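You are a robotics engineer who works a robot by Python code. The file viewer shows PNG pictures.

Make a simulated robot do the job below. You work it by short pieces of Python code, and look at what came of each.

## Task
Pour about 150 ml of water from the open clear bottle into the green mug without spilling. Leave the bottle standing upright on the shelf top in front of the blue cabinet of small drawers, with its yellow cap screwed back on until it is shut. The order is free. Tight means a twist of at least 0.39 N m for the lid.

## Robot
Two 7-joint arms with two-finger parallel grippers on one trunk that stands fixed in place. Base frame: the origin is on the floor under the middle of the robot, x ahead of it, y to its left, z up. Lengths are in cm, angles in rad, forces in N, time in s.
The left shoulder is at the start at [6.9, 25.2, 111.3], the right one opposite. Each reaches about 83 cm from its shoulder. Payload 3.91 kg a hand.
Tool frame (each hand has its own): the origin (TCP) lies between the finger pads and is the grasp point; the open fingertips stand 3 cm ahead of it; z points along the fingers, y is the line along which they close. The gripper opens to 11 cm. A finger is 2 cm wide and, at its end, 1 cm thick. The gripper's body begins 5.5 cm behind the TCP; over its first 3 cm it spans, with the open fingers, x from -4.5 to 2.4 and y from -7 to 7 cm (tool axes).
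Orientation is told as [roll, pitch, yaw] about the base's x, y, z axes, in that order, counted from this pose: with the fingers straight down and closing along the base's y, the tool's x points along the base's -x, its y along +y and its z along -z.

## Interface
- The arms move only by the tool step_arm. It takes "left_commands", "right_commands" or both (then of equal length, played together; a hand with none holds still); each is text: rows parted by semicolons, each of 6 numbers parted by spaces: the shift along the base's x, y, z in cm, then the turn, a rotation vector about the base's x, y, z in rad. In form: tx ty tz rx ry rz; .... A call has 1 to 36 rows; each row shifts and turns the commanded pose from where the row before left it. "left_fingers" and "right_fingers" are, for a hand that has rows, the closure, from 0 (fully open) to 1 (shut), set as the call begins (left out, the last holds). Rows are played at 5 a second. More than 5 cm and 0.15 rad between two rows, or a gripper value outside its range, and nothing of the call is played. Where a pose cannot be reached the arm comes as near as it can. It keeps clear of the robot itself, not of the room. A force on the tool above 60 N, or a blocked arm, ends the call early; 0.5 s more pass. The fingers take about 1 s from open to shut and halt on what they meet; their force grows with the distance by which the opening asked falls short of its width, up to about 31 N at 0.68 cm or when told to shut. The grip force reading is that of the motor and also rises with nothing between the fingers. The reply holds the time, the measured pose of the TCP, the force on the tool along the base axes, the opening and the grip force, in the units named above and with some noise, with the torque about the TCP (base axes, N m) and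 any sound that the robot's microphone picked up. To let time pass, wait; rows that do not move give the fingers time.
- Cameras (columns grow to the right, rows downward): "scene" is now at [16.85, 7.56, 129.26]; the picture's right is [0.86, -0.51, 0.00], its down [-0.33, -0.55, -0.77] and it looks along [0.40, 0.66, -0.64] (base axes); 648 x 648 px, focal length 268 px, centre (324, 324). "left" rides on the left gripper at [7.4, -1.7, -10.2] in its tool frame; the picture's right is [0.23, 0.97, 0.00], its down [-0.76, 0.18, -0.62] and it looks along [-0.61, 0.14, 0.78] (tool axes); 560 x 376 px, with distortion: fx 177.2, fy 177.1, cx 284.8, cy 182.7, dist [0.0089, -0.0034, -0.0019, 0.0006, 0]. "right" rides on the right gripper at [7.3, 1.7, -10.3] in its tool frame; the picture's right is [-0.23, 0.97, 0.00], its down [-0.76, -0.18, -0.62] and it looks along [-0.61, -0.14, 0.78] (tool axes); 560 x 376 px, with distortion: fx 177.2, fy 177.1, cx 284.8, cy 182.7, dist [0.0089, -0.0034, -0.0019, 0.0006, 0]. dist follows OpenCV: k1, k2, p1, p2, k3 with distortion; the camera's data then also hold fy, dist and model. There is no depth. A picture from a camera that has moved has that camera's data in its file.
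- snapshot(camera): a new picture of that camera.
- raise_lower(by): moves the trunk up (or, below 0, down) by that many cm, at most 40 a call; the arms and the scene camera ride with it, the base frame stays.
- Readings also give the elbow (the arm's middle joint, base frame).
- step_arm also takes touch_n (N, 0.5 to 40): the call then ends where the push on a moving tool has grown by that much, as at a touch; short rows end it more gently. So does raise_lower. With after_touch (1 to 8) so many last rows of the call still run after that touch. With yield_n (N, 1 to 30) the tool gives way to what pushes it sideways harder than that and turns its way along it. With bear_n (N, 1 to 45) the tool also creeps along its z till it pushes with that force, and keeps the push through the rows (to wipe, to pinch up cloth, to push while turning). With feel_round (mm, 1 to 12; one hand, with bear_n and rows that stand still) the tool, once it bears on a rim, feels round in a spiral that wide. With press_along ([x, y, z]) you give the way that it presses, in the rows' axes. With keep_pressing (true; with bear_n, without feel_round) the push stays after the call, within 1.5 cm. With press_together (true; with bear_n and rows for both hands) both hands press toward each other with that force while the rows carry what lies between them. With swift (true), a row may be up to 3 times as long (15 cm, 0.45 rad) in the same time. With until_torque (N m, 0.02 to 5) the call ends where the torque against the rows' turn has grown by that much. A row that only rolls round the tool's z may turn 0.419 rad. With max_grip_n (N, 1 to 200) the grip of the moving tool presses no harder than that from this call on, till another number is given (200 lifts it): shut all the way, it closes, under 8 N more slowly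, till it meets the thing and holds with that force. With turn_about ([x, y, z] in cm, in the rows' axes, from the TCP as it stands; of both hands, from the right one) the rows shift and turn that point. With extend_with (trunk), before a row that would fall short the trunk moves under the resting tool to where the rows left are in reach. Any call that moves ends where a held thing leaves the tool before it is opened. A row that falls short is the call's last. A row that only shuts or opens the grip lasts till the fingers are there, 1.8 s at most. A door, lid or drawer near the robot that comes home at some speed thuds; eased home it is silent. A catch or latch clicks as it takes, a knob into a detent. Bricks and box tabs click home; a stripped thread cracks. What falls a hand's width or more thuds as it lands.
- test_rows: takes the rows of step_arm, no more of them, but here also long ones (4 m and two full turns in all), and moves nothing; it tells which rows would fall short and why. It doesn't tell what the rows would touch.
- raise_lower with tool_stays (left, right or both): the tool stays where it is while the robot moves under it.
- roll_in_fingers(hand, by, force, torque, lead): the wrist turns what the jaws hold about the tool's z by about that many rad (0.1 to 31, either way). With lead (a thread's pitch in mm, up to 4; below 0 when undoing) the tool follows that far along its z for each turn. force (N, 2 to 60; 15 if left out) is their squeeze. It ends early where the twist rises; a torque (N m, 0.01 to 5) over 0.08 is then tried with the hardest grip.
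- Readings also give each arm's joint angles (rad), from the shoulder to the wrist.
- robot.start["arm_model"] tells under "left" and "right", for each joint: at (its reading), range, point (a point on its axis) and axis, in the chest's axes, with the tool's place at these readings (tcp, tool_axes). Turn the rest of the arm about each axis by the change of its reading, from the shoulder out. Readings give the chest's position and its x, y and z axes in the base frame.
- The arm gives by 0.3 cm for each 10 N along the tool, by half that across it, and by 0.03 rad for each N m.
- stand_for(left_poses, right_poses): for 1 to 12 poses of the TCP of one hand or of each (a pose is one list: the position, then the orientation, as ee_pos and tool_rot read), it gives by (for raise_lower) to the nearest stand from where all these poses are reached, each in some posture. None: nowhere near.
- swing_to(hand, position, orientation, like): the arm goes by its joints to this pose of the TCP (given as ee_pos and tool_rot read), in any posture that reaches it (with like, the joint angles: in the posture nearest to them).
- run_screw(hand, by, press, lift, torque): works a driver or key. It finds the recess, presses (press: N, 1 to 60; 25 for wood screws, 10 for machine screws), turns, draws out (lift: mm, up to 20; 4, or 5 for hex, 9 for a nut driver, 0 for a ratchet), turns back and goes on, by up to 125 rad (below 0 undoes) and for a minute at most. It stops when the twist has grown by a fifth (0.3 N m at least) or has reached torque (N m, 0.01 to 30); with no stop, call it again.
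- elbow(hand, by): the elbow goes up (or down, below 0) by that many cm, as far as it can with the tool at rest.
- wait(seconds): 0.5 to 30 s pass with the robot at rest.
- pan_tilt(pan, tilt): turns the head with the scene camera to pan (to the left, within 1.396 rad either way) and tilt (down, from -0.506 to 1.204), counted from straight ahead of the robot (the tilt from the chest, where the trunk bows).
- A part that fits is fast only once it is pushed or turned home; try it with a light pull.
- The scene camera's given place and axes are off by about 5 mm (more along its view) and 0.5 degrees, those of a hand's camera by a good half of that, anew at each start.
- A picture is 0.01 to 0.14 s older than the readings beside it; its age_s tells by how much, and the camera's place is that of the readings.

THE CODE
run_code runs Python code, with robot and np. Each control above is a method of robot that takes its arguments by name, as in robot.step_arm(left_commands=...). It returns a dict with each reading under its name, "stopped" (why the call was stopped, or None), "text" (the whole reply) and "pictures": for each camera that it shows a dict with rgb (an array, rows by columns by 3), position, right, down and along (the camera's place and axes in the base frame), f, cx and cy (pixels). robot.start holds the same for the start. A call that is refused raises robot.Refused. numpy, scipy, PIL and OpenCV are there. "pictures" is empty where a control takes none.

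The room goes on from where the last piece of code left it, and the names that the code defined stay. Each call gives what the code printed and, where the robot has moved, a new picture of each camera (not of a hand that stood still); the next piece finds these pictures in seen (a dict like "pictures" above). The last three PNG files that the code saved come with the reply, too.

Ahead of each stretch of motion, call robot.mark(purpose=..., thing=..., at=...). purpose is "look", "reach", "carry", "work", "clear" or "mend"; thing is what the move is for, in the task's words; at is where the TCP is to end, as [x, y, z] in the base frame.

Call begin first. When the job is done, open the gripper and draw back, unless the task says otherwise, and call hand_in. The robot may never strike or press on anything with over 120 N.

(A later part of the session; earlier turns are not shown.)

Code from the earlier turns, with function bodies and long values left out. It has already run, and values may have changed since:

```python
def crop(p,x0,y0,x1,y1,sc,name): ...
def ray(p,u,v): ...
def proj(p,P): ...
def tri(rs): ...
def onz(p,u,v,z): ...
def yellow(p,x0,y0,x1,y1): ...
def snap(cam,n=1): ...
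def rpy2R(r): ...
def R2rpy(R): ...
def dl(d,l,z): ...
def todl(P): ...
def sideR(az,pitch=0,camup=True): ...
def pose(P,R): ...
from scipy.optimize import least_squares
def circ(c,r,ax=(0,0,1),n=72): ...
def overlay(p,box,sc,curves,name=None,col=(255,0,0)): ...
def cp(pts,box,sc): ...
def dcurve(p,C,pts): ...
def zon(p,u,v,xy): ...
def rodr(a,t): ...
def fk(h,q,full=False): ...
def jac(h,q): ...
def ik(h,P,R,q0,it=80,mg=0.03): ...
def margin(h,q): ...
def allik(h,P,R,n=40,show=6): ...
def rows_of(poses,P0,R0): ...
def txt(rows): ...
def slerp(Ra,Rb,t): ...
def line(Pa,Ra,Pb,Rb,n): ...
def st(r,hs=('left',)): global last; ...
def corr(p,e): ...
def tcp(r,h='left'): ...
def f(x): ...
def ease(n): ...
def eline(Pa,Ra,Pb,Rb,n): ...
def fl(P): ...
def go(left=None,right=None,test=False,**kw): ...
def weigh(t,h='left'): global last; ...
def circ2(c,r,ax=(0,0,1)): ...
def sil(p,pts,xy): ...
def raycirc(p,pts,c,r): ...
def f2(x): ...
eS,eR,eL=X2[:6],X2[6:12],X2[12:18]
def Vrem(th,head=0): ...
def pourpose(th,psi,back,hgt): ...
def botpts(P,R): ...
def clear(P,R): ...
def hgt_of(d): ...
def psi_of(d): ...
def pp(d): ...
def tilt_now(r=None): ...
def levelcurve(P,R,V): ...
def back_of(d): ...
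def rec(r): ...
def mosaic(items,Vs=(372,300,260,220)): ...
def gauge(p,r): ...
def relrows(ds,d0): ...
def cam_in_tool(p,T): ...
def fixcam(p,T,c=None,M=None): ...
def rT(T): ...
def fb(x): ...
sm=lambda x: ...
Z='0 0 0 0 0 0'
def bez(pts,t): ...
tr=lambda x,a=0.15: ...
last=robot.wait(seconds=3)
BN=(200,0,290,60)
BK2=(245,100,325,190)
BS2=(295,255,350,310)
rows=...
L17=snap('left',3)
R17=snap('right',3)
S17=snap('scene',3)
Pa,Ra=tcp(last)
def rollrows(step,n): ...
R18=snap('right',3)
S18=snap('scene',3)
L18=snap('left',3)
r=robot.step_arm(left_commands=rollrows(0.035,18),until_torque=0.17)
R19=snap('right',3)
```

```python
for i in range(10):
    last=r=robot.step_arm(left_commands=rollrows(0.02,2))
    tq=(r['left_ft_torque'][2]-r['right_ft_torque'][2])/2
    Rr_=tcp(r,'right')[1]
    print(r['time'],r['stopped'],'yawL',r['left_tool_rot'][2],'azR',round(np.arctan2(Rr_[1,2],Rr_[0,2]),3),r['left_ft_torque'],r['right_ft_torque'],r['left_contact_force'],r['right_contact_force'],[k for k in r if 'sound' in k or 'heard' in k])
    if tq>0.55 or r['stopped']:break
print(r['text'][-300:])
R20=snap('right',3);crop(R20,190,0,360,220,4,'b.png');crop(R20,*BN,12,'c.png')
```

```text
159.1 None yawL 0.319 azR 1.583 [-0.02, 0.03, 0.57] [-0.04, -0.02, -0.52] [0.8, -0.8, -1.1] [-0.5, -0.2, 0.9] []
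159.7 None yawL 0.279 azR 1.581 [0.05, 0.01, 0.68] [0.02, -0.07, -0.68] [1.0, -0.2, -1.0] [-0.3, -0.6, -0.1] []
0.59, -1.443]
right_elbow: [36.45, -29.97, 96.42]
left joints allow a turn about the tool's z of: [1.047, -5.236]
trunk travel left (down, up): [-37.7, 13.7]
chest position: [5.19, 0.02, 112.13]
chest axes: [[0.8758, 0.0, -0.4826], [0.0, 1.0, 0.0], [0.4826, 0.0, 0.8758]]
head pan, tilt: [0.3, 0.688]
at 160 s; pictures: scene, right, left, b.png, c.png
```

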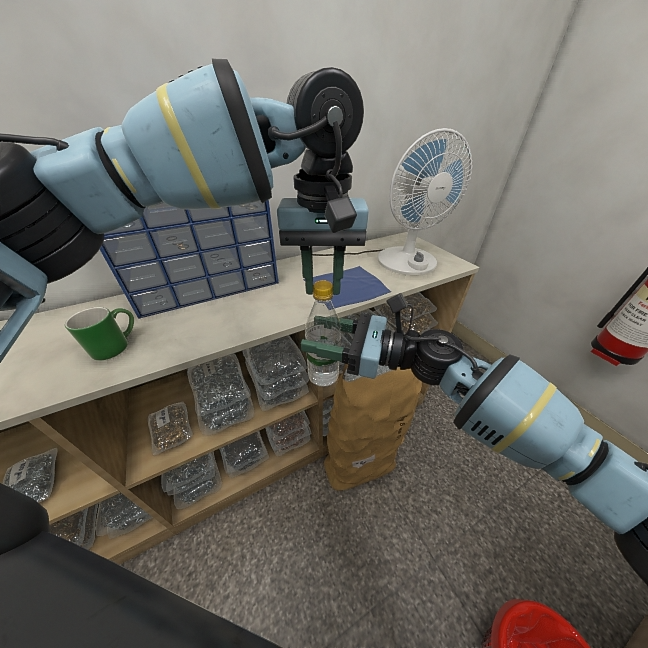

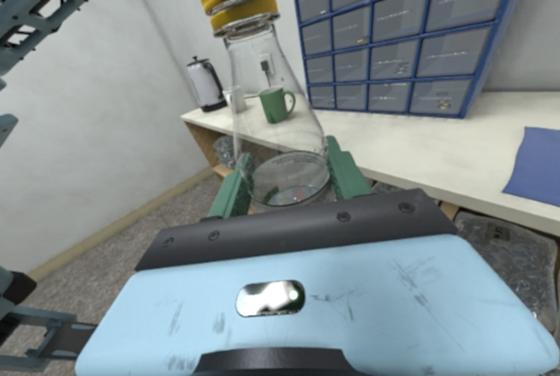

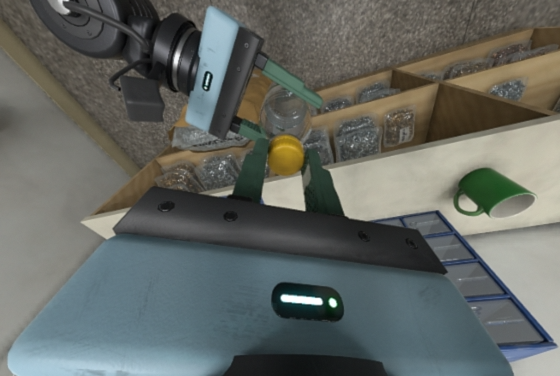

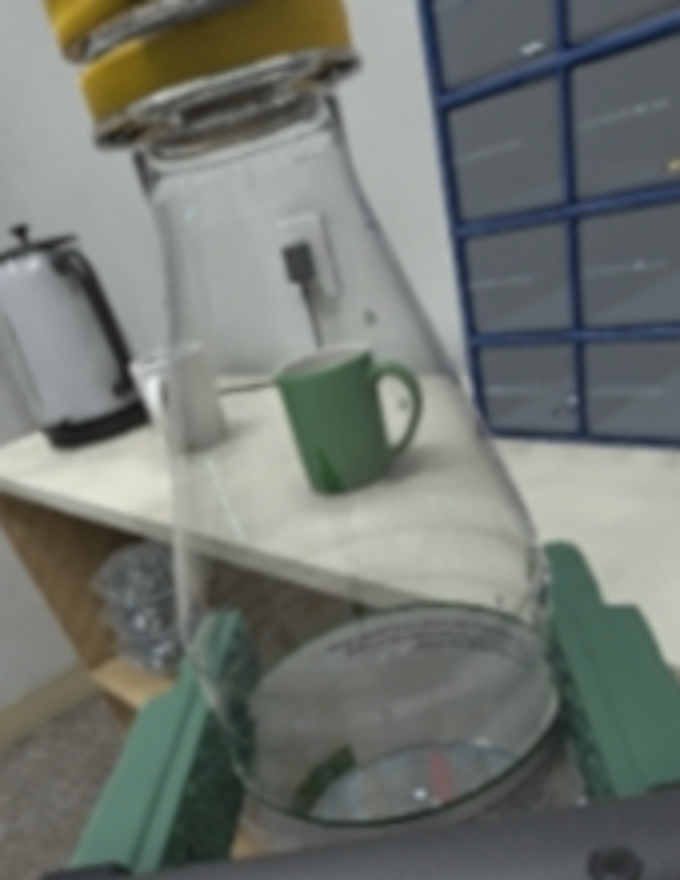

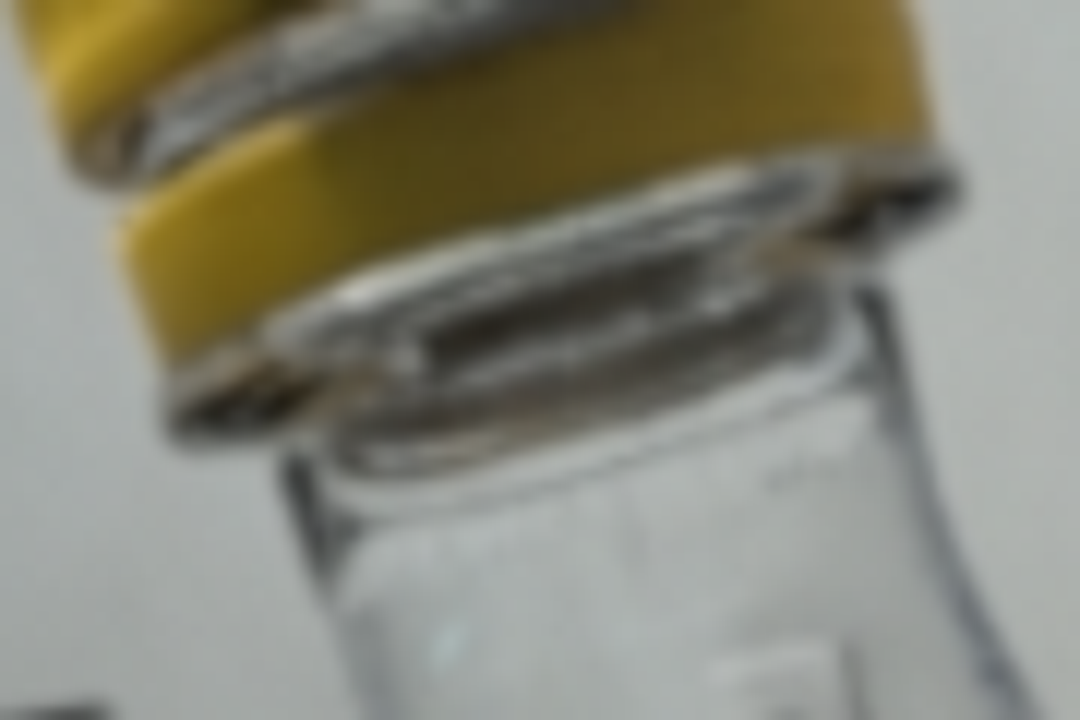

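```python
Pa,Ra=tcp(last)
robot.mark(purpose='work',thing='yellow cap',at=fl(Pa+[0,0,0.25]))
r=robot.step_arm(left_commands='0 0 0.05 0 0 0.02; 0 0 0.1 0 0 0.02; 0 0 0.1 0 0 0;'+';'.join([Z]*3));st(r,('left','right'))
R21=snap('right',3);L21=snap('left',3);crop(R21,*BN,12,'c.png');crop(L21,*BK2,10,'a.png')
```

```text
t 160.9 stopped None chest [5.18, 0.02, 112.12]
   left_ee_pos [55.01, 13.3, 109.2]
   left_tool_rot [-0.001, -0.005, 0.302]
   left_contact_force [0.0, -0.5, -4.3]
   left_mean force [-0.29, -0.08, -4.82]
   left_ft_torque [0.0, 0.0, 0.1]
   left_grip_width 3.05
   left_gripper_force 30.5
   left_joint angles [2.384, 0.454, -1.524, 1.428, -1.321, 1.785, -1.831]
   left_elbow [36.4, 36.99, 120.81]
   right_ee_pos [55.08, 13.26, 96.86]
   right_tool_rot [-0.355, 1.565, -1.898]
   right_contact_force [0.9, -0.1, 2.7]
   right_mean force [0.45, -0.03, 2.2]
   right_ft_torque [0.01, 0.01, -0.14]
   right_grip_width 5.97
   right_gripper_force 23.6
   right_joint angles [1.583, 0.229, -1.236, 1.314, -0.62, 0.618, -1.447]
   right_elbow [36.39, -30.01, 96.61]
   left joints allow a turn about the tool's z of [1.047, -5.236]
at 161 s; pictures: scene, right, c.png, a.png
```

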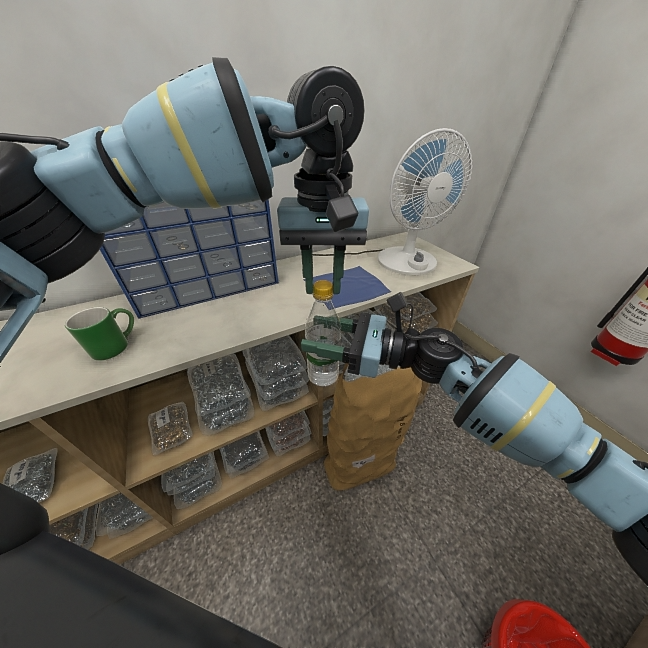

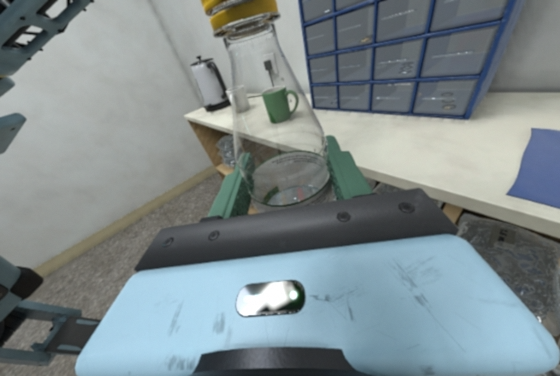

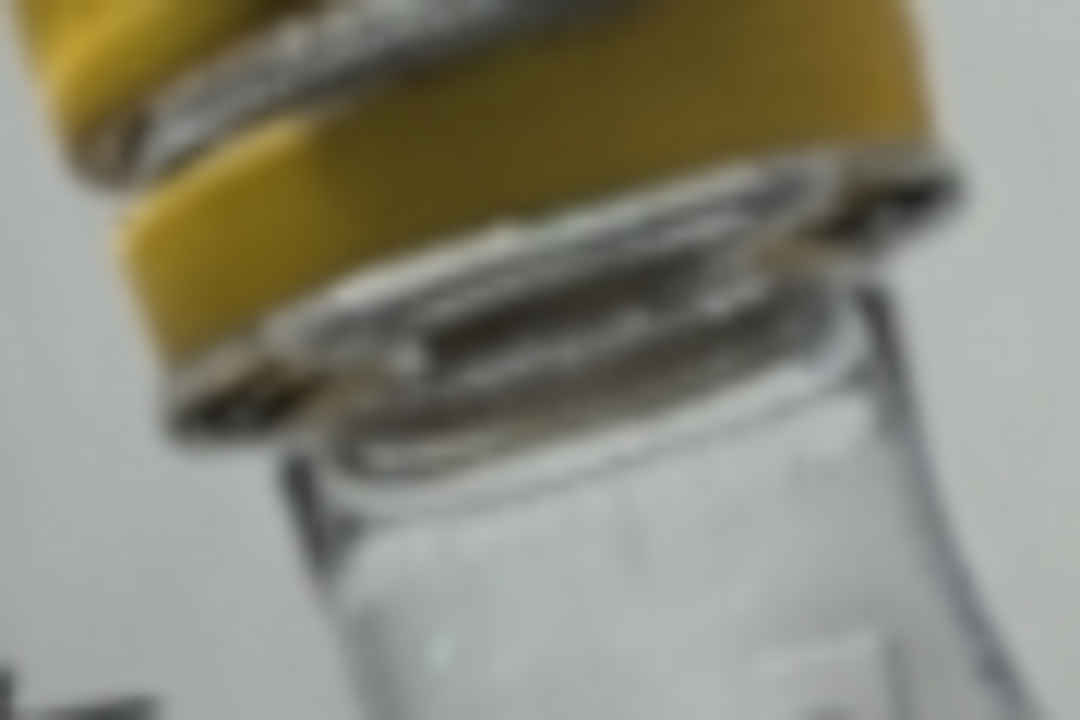

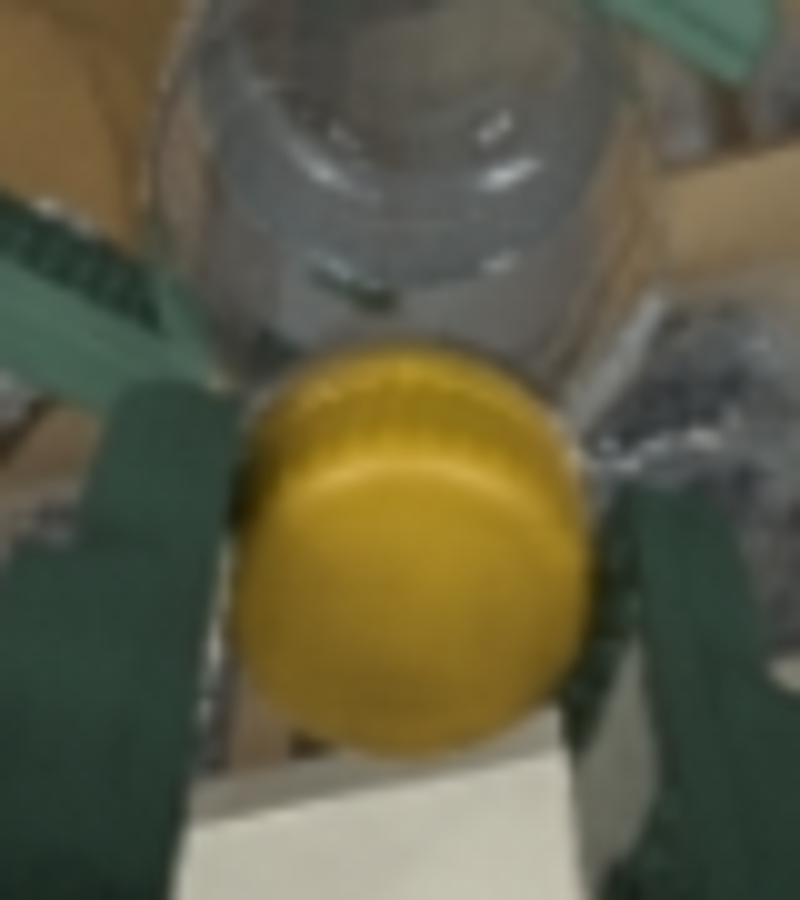

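```python
Pa,Ra=tcp(last);Pr,Rr=tcp(last,'right')
Pp=dl(79.5,-8.7,108.6);Rp=rpy2R([0,0,np.radians(35)]);print(Pp)
N=26;pathL=[(Pa,Ra)]*4;pathR=[(Pr,Rr)]*4;Pre=Pr+[-7,-16,2]
for i in range(1,N+1):
    t=float(tr(i/N,0.3));pathL.append((bez([Pa,Pa+[0,12,2.5],Pp+[-1,-6,3.5],Pp],t),slerp(Ra,Rp,t)))
    t2=float(tr(i/16,0.3));pathR.append((bez([Pr,Pr+[0,-9,0],Pre],t2),Rr))
extra=[(Pp+[0,0,-1.5],Rp),(Pp+[0,0,1.5],Rp),(Pp+[-8,-6,5],Rp)]
print(robot.test_rows(left_commands=txt(rows_of(pathL+extra,Pa,Ra)))['text'])
tt=robot.test_rows(left_commands=txt(rows_of(pathL,Pa,Ra)),right_commands=txt(rows_of(pathR,Pr,Rr)))['text'];print(tt);assert tt.startswith('every')
robot.mark(purpose='carry',thing='bottle',at=fl(Pp))
r=go(pathL,pathR,right_fingers=0)
R22=snap('right',3);S22=snap('scene',3);L22=snap('left',3)
P,R=tcp(last)
cv=[circ(P+[0,0,h-23.7],rr) for h,rr in[(0.3,2.8),(6.6,3.15),(11.4,3.15),(20.1,1.5)]]
overlay(corr(S22,eS),(130,200,270,360),6,cv,'a.png');overlay(R22,(250,20,390,160),7,cv,'b.png')
```

```text
[ 62.367  50.063 108.6  ]
every row is in reach
every row is in reach
t 167.6 stopped None chest [5.18, 0.03, 112.17]
   left_ee_pos [62.29, 50.19, 108.72]
   left_tool_rot [0.001, 0.0, 0.605]
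   left_contact_force [-0.1, 0.7, -2.9]
   left_ft_torque [0.01, 0.0, -0.02]
   left_grip_width 3.05
   left_gripper_force 30.6
   left_joint angles [2.391, 0.686, -1.663, 0.583, -1.529, 1.834, -2.646]
   left_elbow [33.04, 43.87, 119.51]
   right_ee_pos [48.05, -2.88, 98.86]
   right_tool_rot [-0.442, 1.564, -1.981]
   right_contact_force [0.1, -0.4, 0.6]
   right_ft_torque [0.03, 0.0, -0.03]
   right_grip_width 10.99
   right_gripper_force 0.0
   right_joint angles [1.47, 0.745, -1.152, 1.834, -0.559, 0.634, -1.403]
   right_elbow [28.8, -45.95, 97.19]
   left joints allow a turn about the tool's z of [0.349, -5.585]
   right joints allow a turn about the tool's z of [5.585, -1.92]
at 168 s; pictures: scene, right, left, a.png, b.png
```

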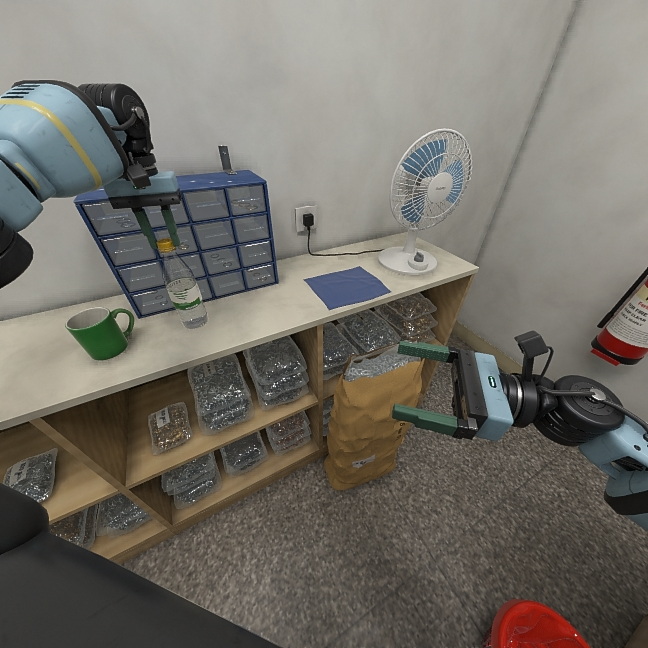

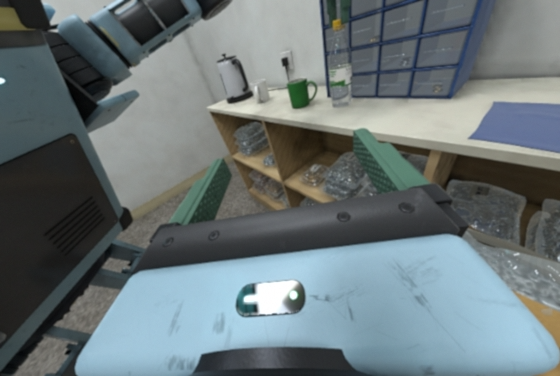

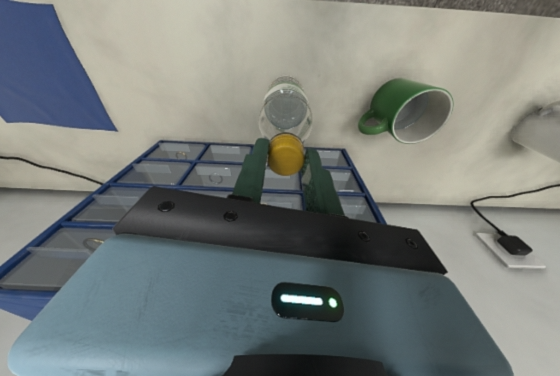

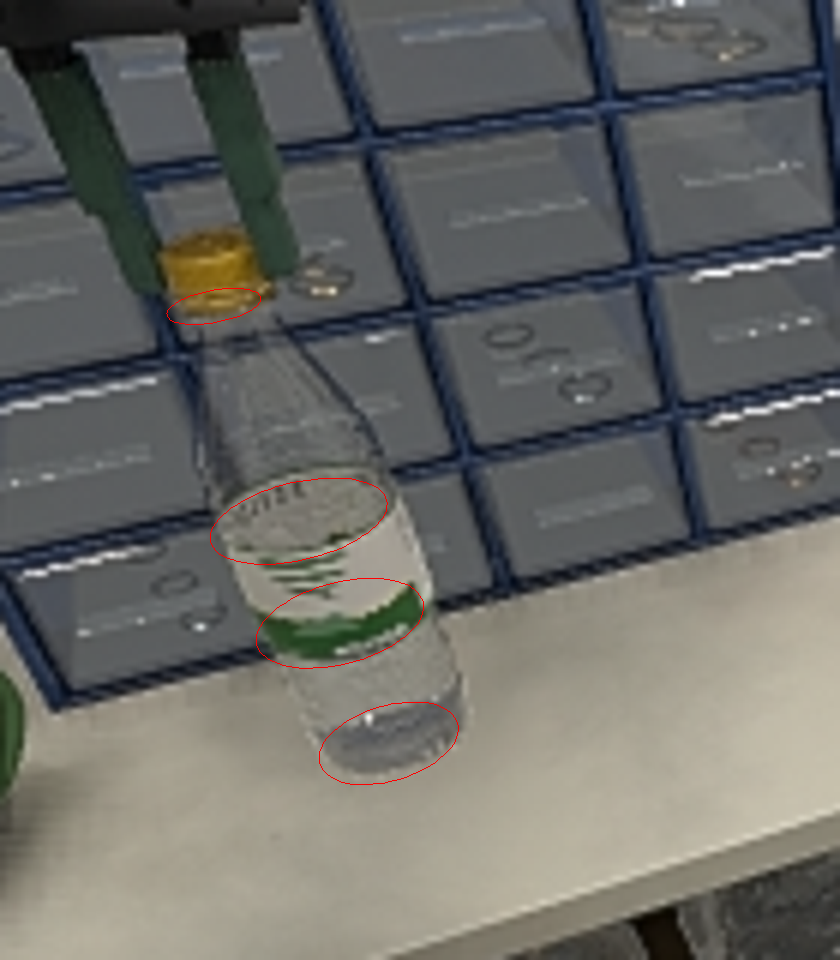

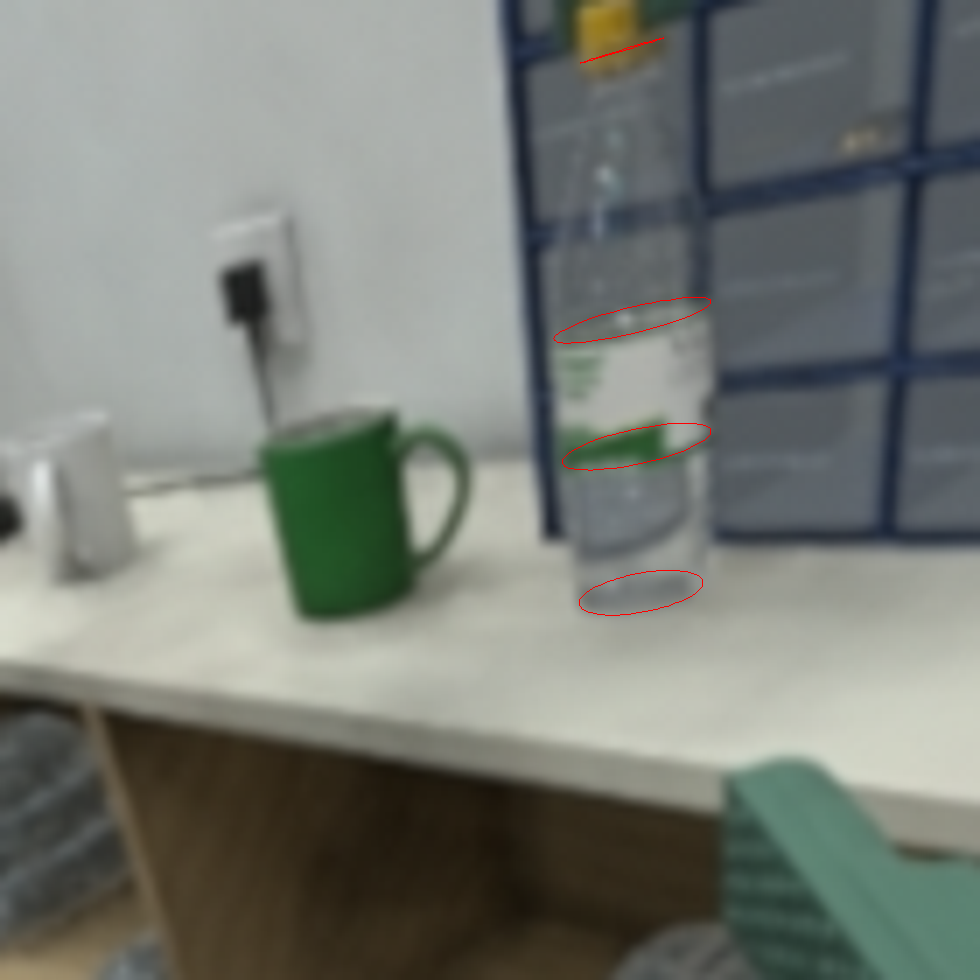

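```python
F5=weigh(5)
Pa,Ra=tcp(last)
robot.mark(purpose='carry',thing='bottle',at=fl(Pa+[0,0,-1.3]))
r=robot.step_arm(left_commands=';'.join(['0 0 -0.25 0 0 0']*3+['0 0 -0.13 0 0 0']*10),touch_n=3.5);st(r)
F=weigh(1)
crop(L22,340,60,470,160,8,'a.png')
```

```text
mean left [0.01, 0.07, -2.41] t 172.6 {}
t 175.2 stopped stopped in row 11 (left hand): the force on the tool changed by as much as was asked; the commanded pose now lies on the row's line, as far along as the tool got chest [5.16, 0.03, 112.17]
   left_ee_pos [62.21, 50.11, 107.56]
   left_tool_rot [0.001, 0.0, 0.605]
   left_contact_force [-0.8, 0.7, -2.5]
   left_ft_torque [-0.01, 0.0, -0.01]
   left_grip_width 3.05
   left_gripper_force 30.9
   left_joint angles [2.37, 0.71, -1.658, 0.634, -1.524, 1.813, -2.618]
   left_elbow [32.95, 44.97, 119.19]
   left joints allow a turn about the tool's z of [0.349, -5.585]
   stopped in row 11 (left hand) the force on the tool changed by as much as was asked; the commanded pose now lies on the row's line, as far along as the tool got
mean left [-0.15, 0.12, -2.17] t 176.2 {}
at 176 s; pictures: scene, left, a.png
```

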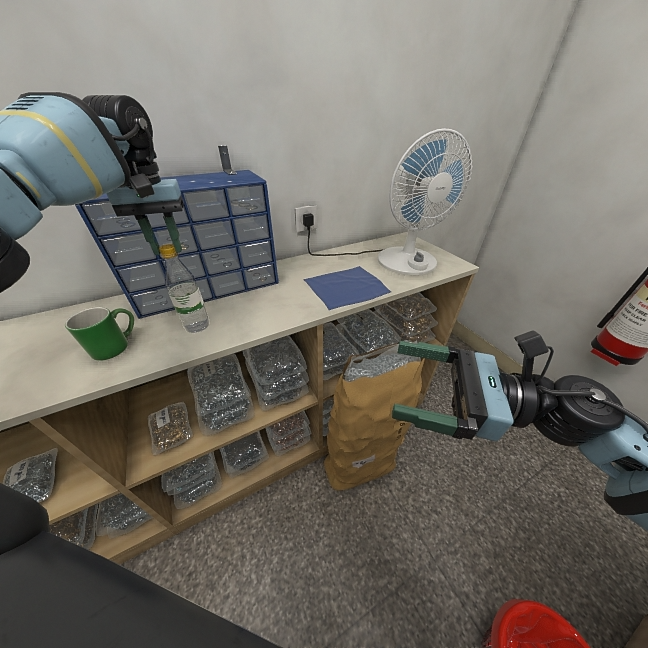

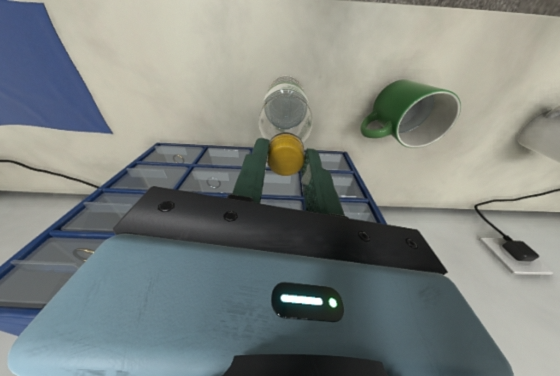

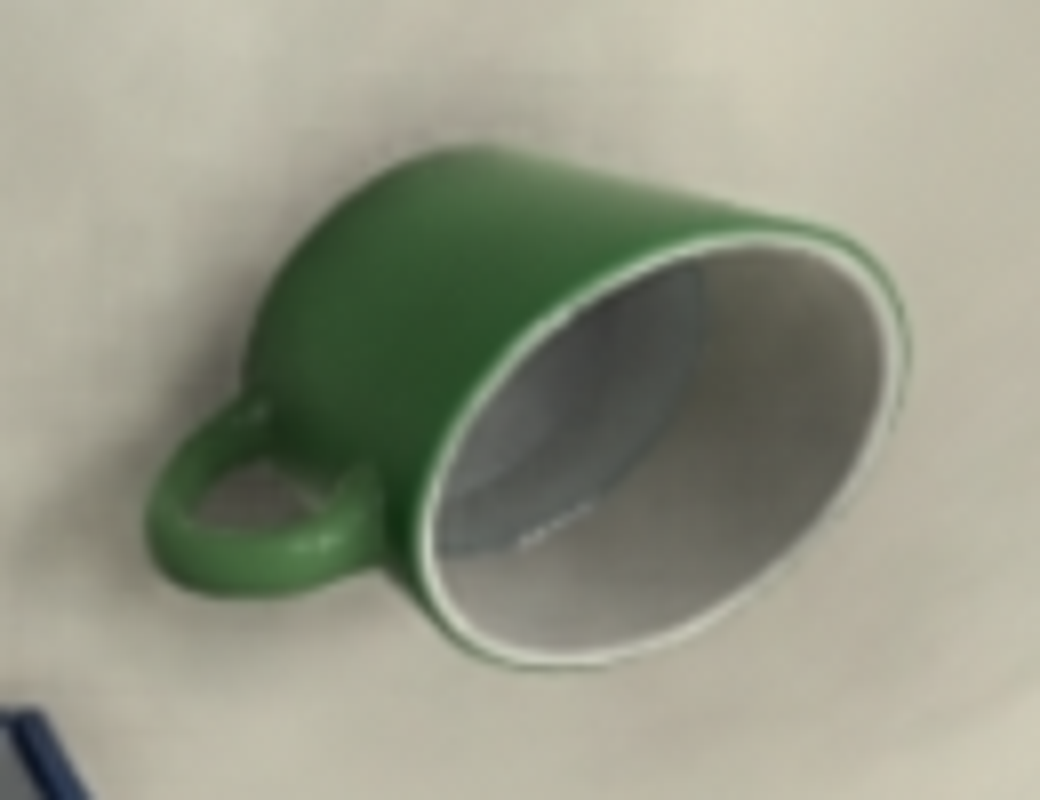

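```python
BMm=(340,60)
rm=cp([(425,530),(470,410),(570,305),(680,248),(770,236),(860,275),(894,360),(850,490),(740,600),(570,660),(470,635)],BMm,8)
wl=cp([(700,275),(705,330),(680,410),(620,480),(550,530),(490,552),(445,555)],BMm,8)
Lc=corr(L22,eL)
o=least_squares(lambda x:raycirc(Lc,rm,np.r_[x[:2],93.45],x[2]),[49,64,3.7]);print('rim',o.x)
for ri in(3.35,3.45):
    o2=least_squares(lambda z:raycirc(Lc,wl,np.r_[o.x[:2],z[0]],ri),[89]);print('level',o2.x,np.pi*(ri-.07)**2*(o2.x[0]-83.85-0.65))
r=robot.step_arm(left_commands='0 0 -0.07 0 0 0; 0 0 -0.06 0 0 0;'+';'.join([Z]*3));st(r)
```

```text
rim [48.704 64.375  3.772]
level [89.068] 154.3749665100456
level [88.915] 158.446684147211
t 177.3 stopped None chest [5.15, 0.02, 112.2]
   left_ee_pos [62.23, 50.08, 107.45]
   left_tool_rot [-0.002, -0.001, 0.605]
   left_contact_force [-0.3, -0.6, 1.8]
   left_mean force [-0.05, -0.51, 1.87]
   left_ft_torque [-0.08, -0.04, 0.0]
   left_grip_width 3.05
   left_gripper_force 30.8
   left_joint angles [2.368, 0.714, -1.656, 0.632, -1.524, 1.812, -2.621]
   left_elbow [32.82, 44.72, 119.26]
   left joints allow a turn about the tool's z of [0.349, -5.585]
at 177 s; pictures: scene
```

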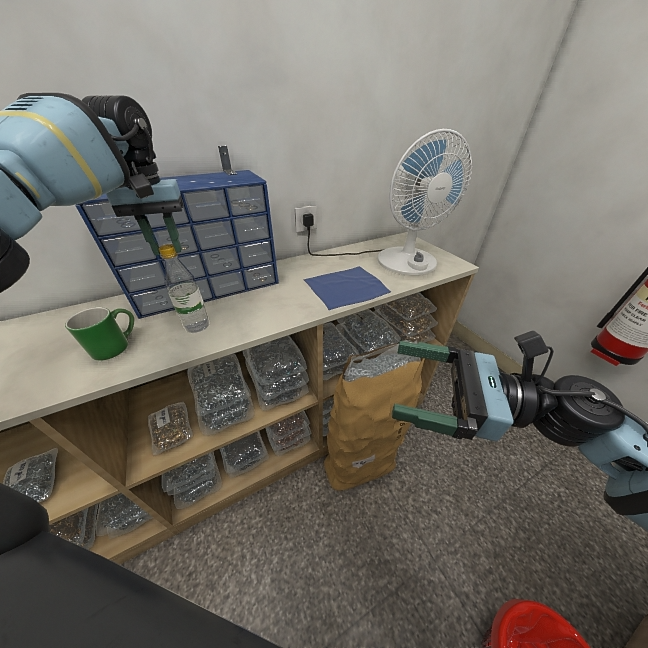

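```python
Pa,Ra=tcp(last);xb=Ra[:,0].copy();xb[2]=0
Pe=Pa+15*xb+[0,0,7]
path=[(Pa,Ra)]*3+[(bez([Pa,Pa+3*xb+[0,0,4.5],Pe],float(tr(i/12,0.3))),Ra) for i in range(1,13)]
tt=robot.test_rows(left_commands=txt(rows_of(path,Pa,Ra)))['text'];print(tt);assert tt.startswith('every')
robot.mark(purpose='clear',thing='bottle',at=fl(Pe))
r=go(path,left_fingers=0.2)
S23=snap('scene',4);L23=snap('left',4);R23=snap('right',4)
crop(S23,50,210,290,380,5,'a.png');crop(R23,270,0,390,130,7,'b.png')
```

```text
every row is in reach
t 181.9 stopped None chest [5.03, -0.13, 112.33]
   left_ee_pos [50.11, 41.58, 114.33]
   left_tool_rot [0.0, -0.001, 0.605]
   left_contact_force [0.2, 0.0, 0.4]
   left_ft_torque [0.0, 0.03, 0.03]
   left_grip_width 8.79
   left_gripper_force 0.1
   left_joint angles [2.592, 1.038, -1.641, 1.491, -1.33, 1.963, -2.044]
   left_elbow [23.9, 52.09, 120.77]
   left joints allow a turn about the tool's z of [0.873, -5.061]
at 182 s; pictures: scene, left, a.png, b.png
```

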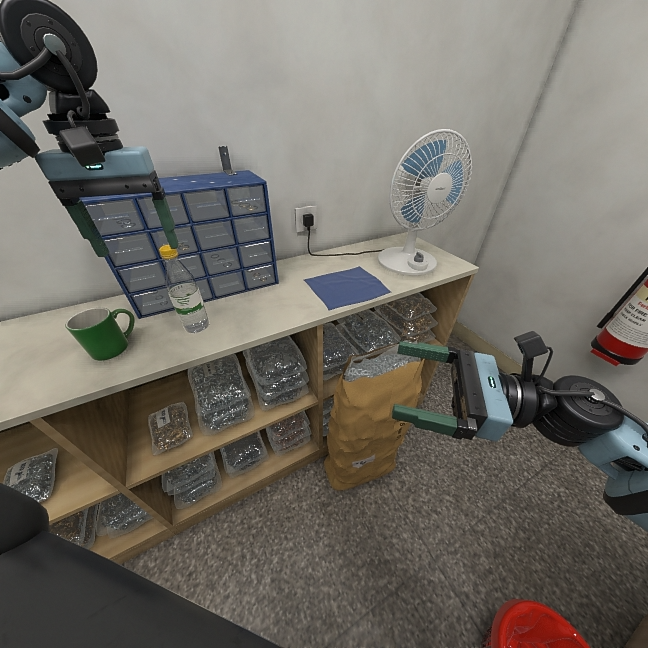

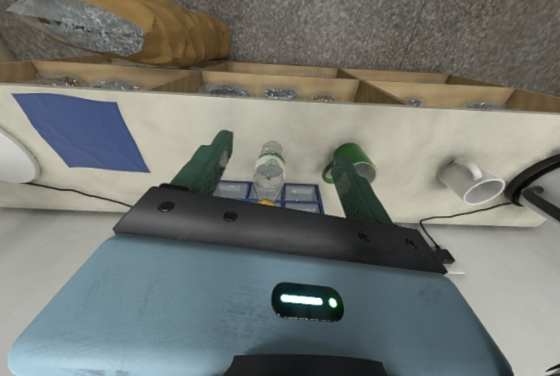

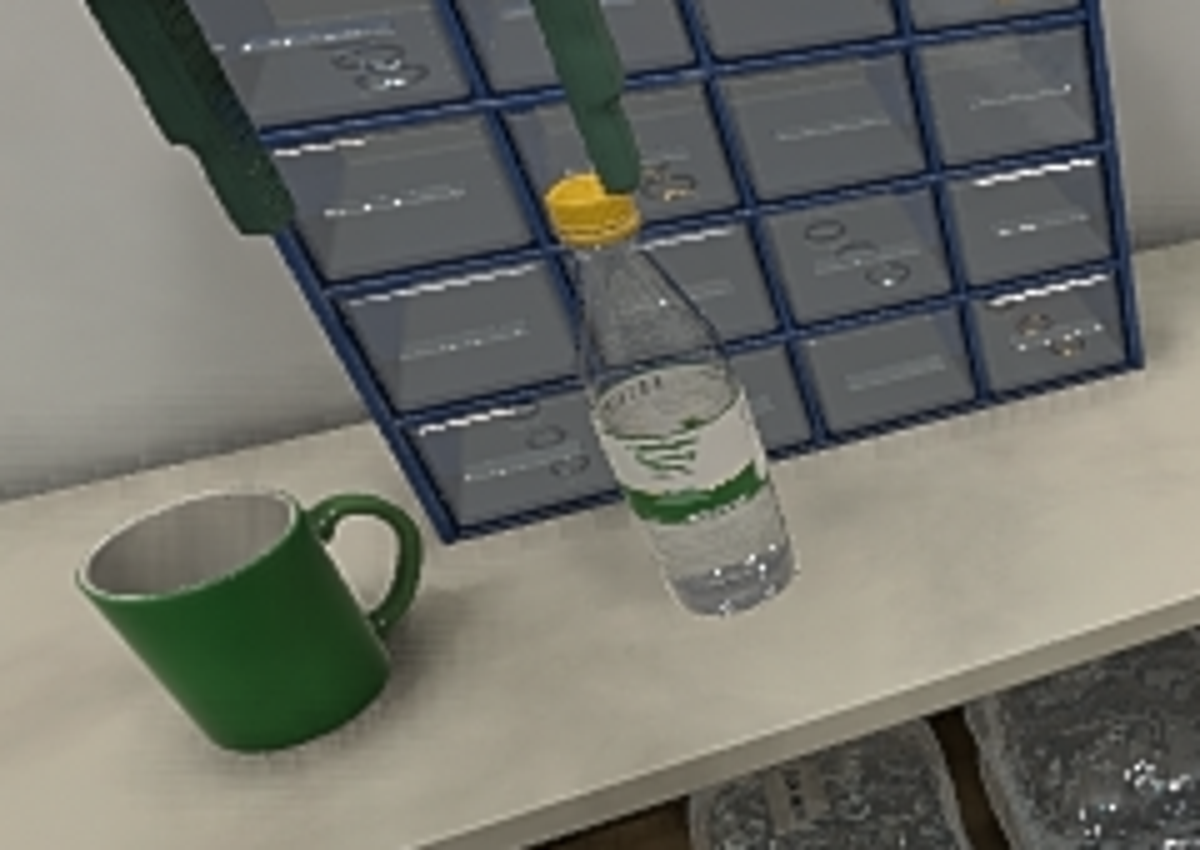

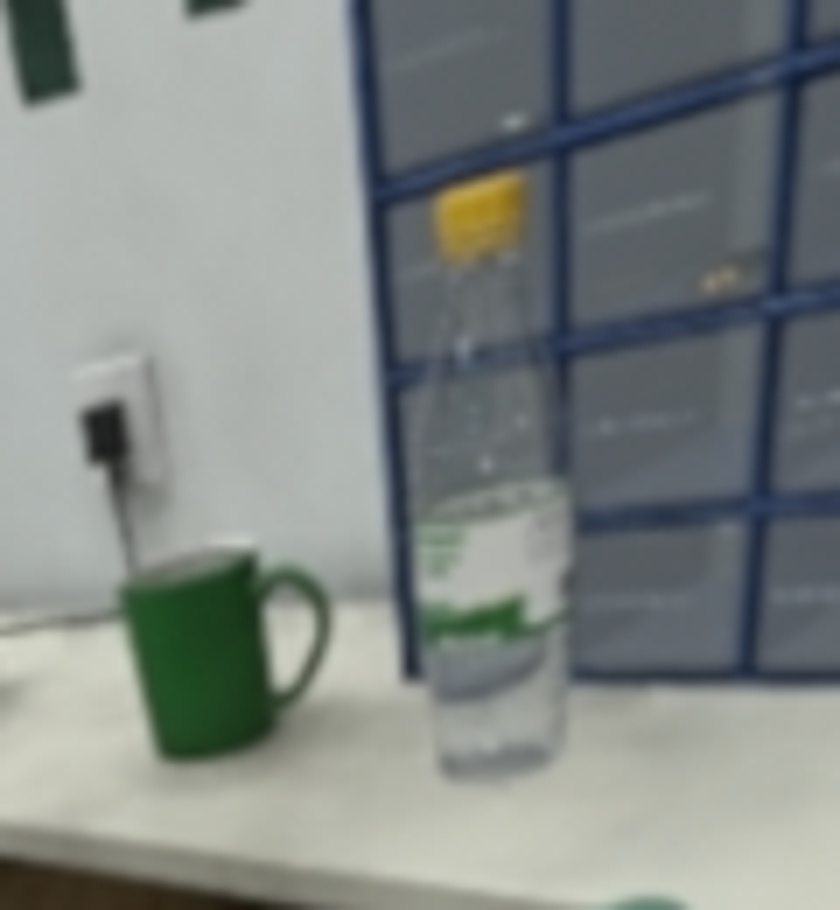

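Request:
hand_in()

```text
Handed in.
```

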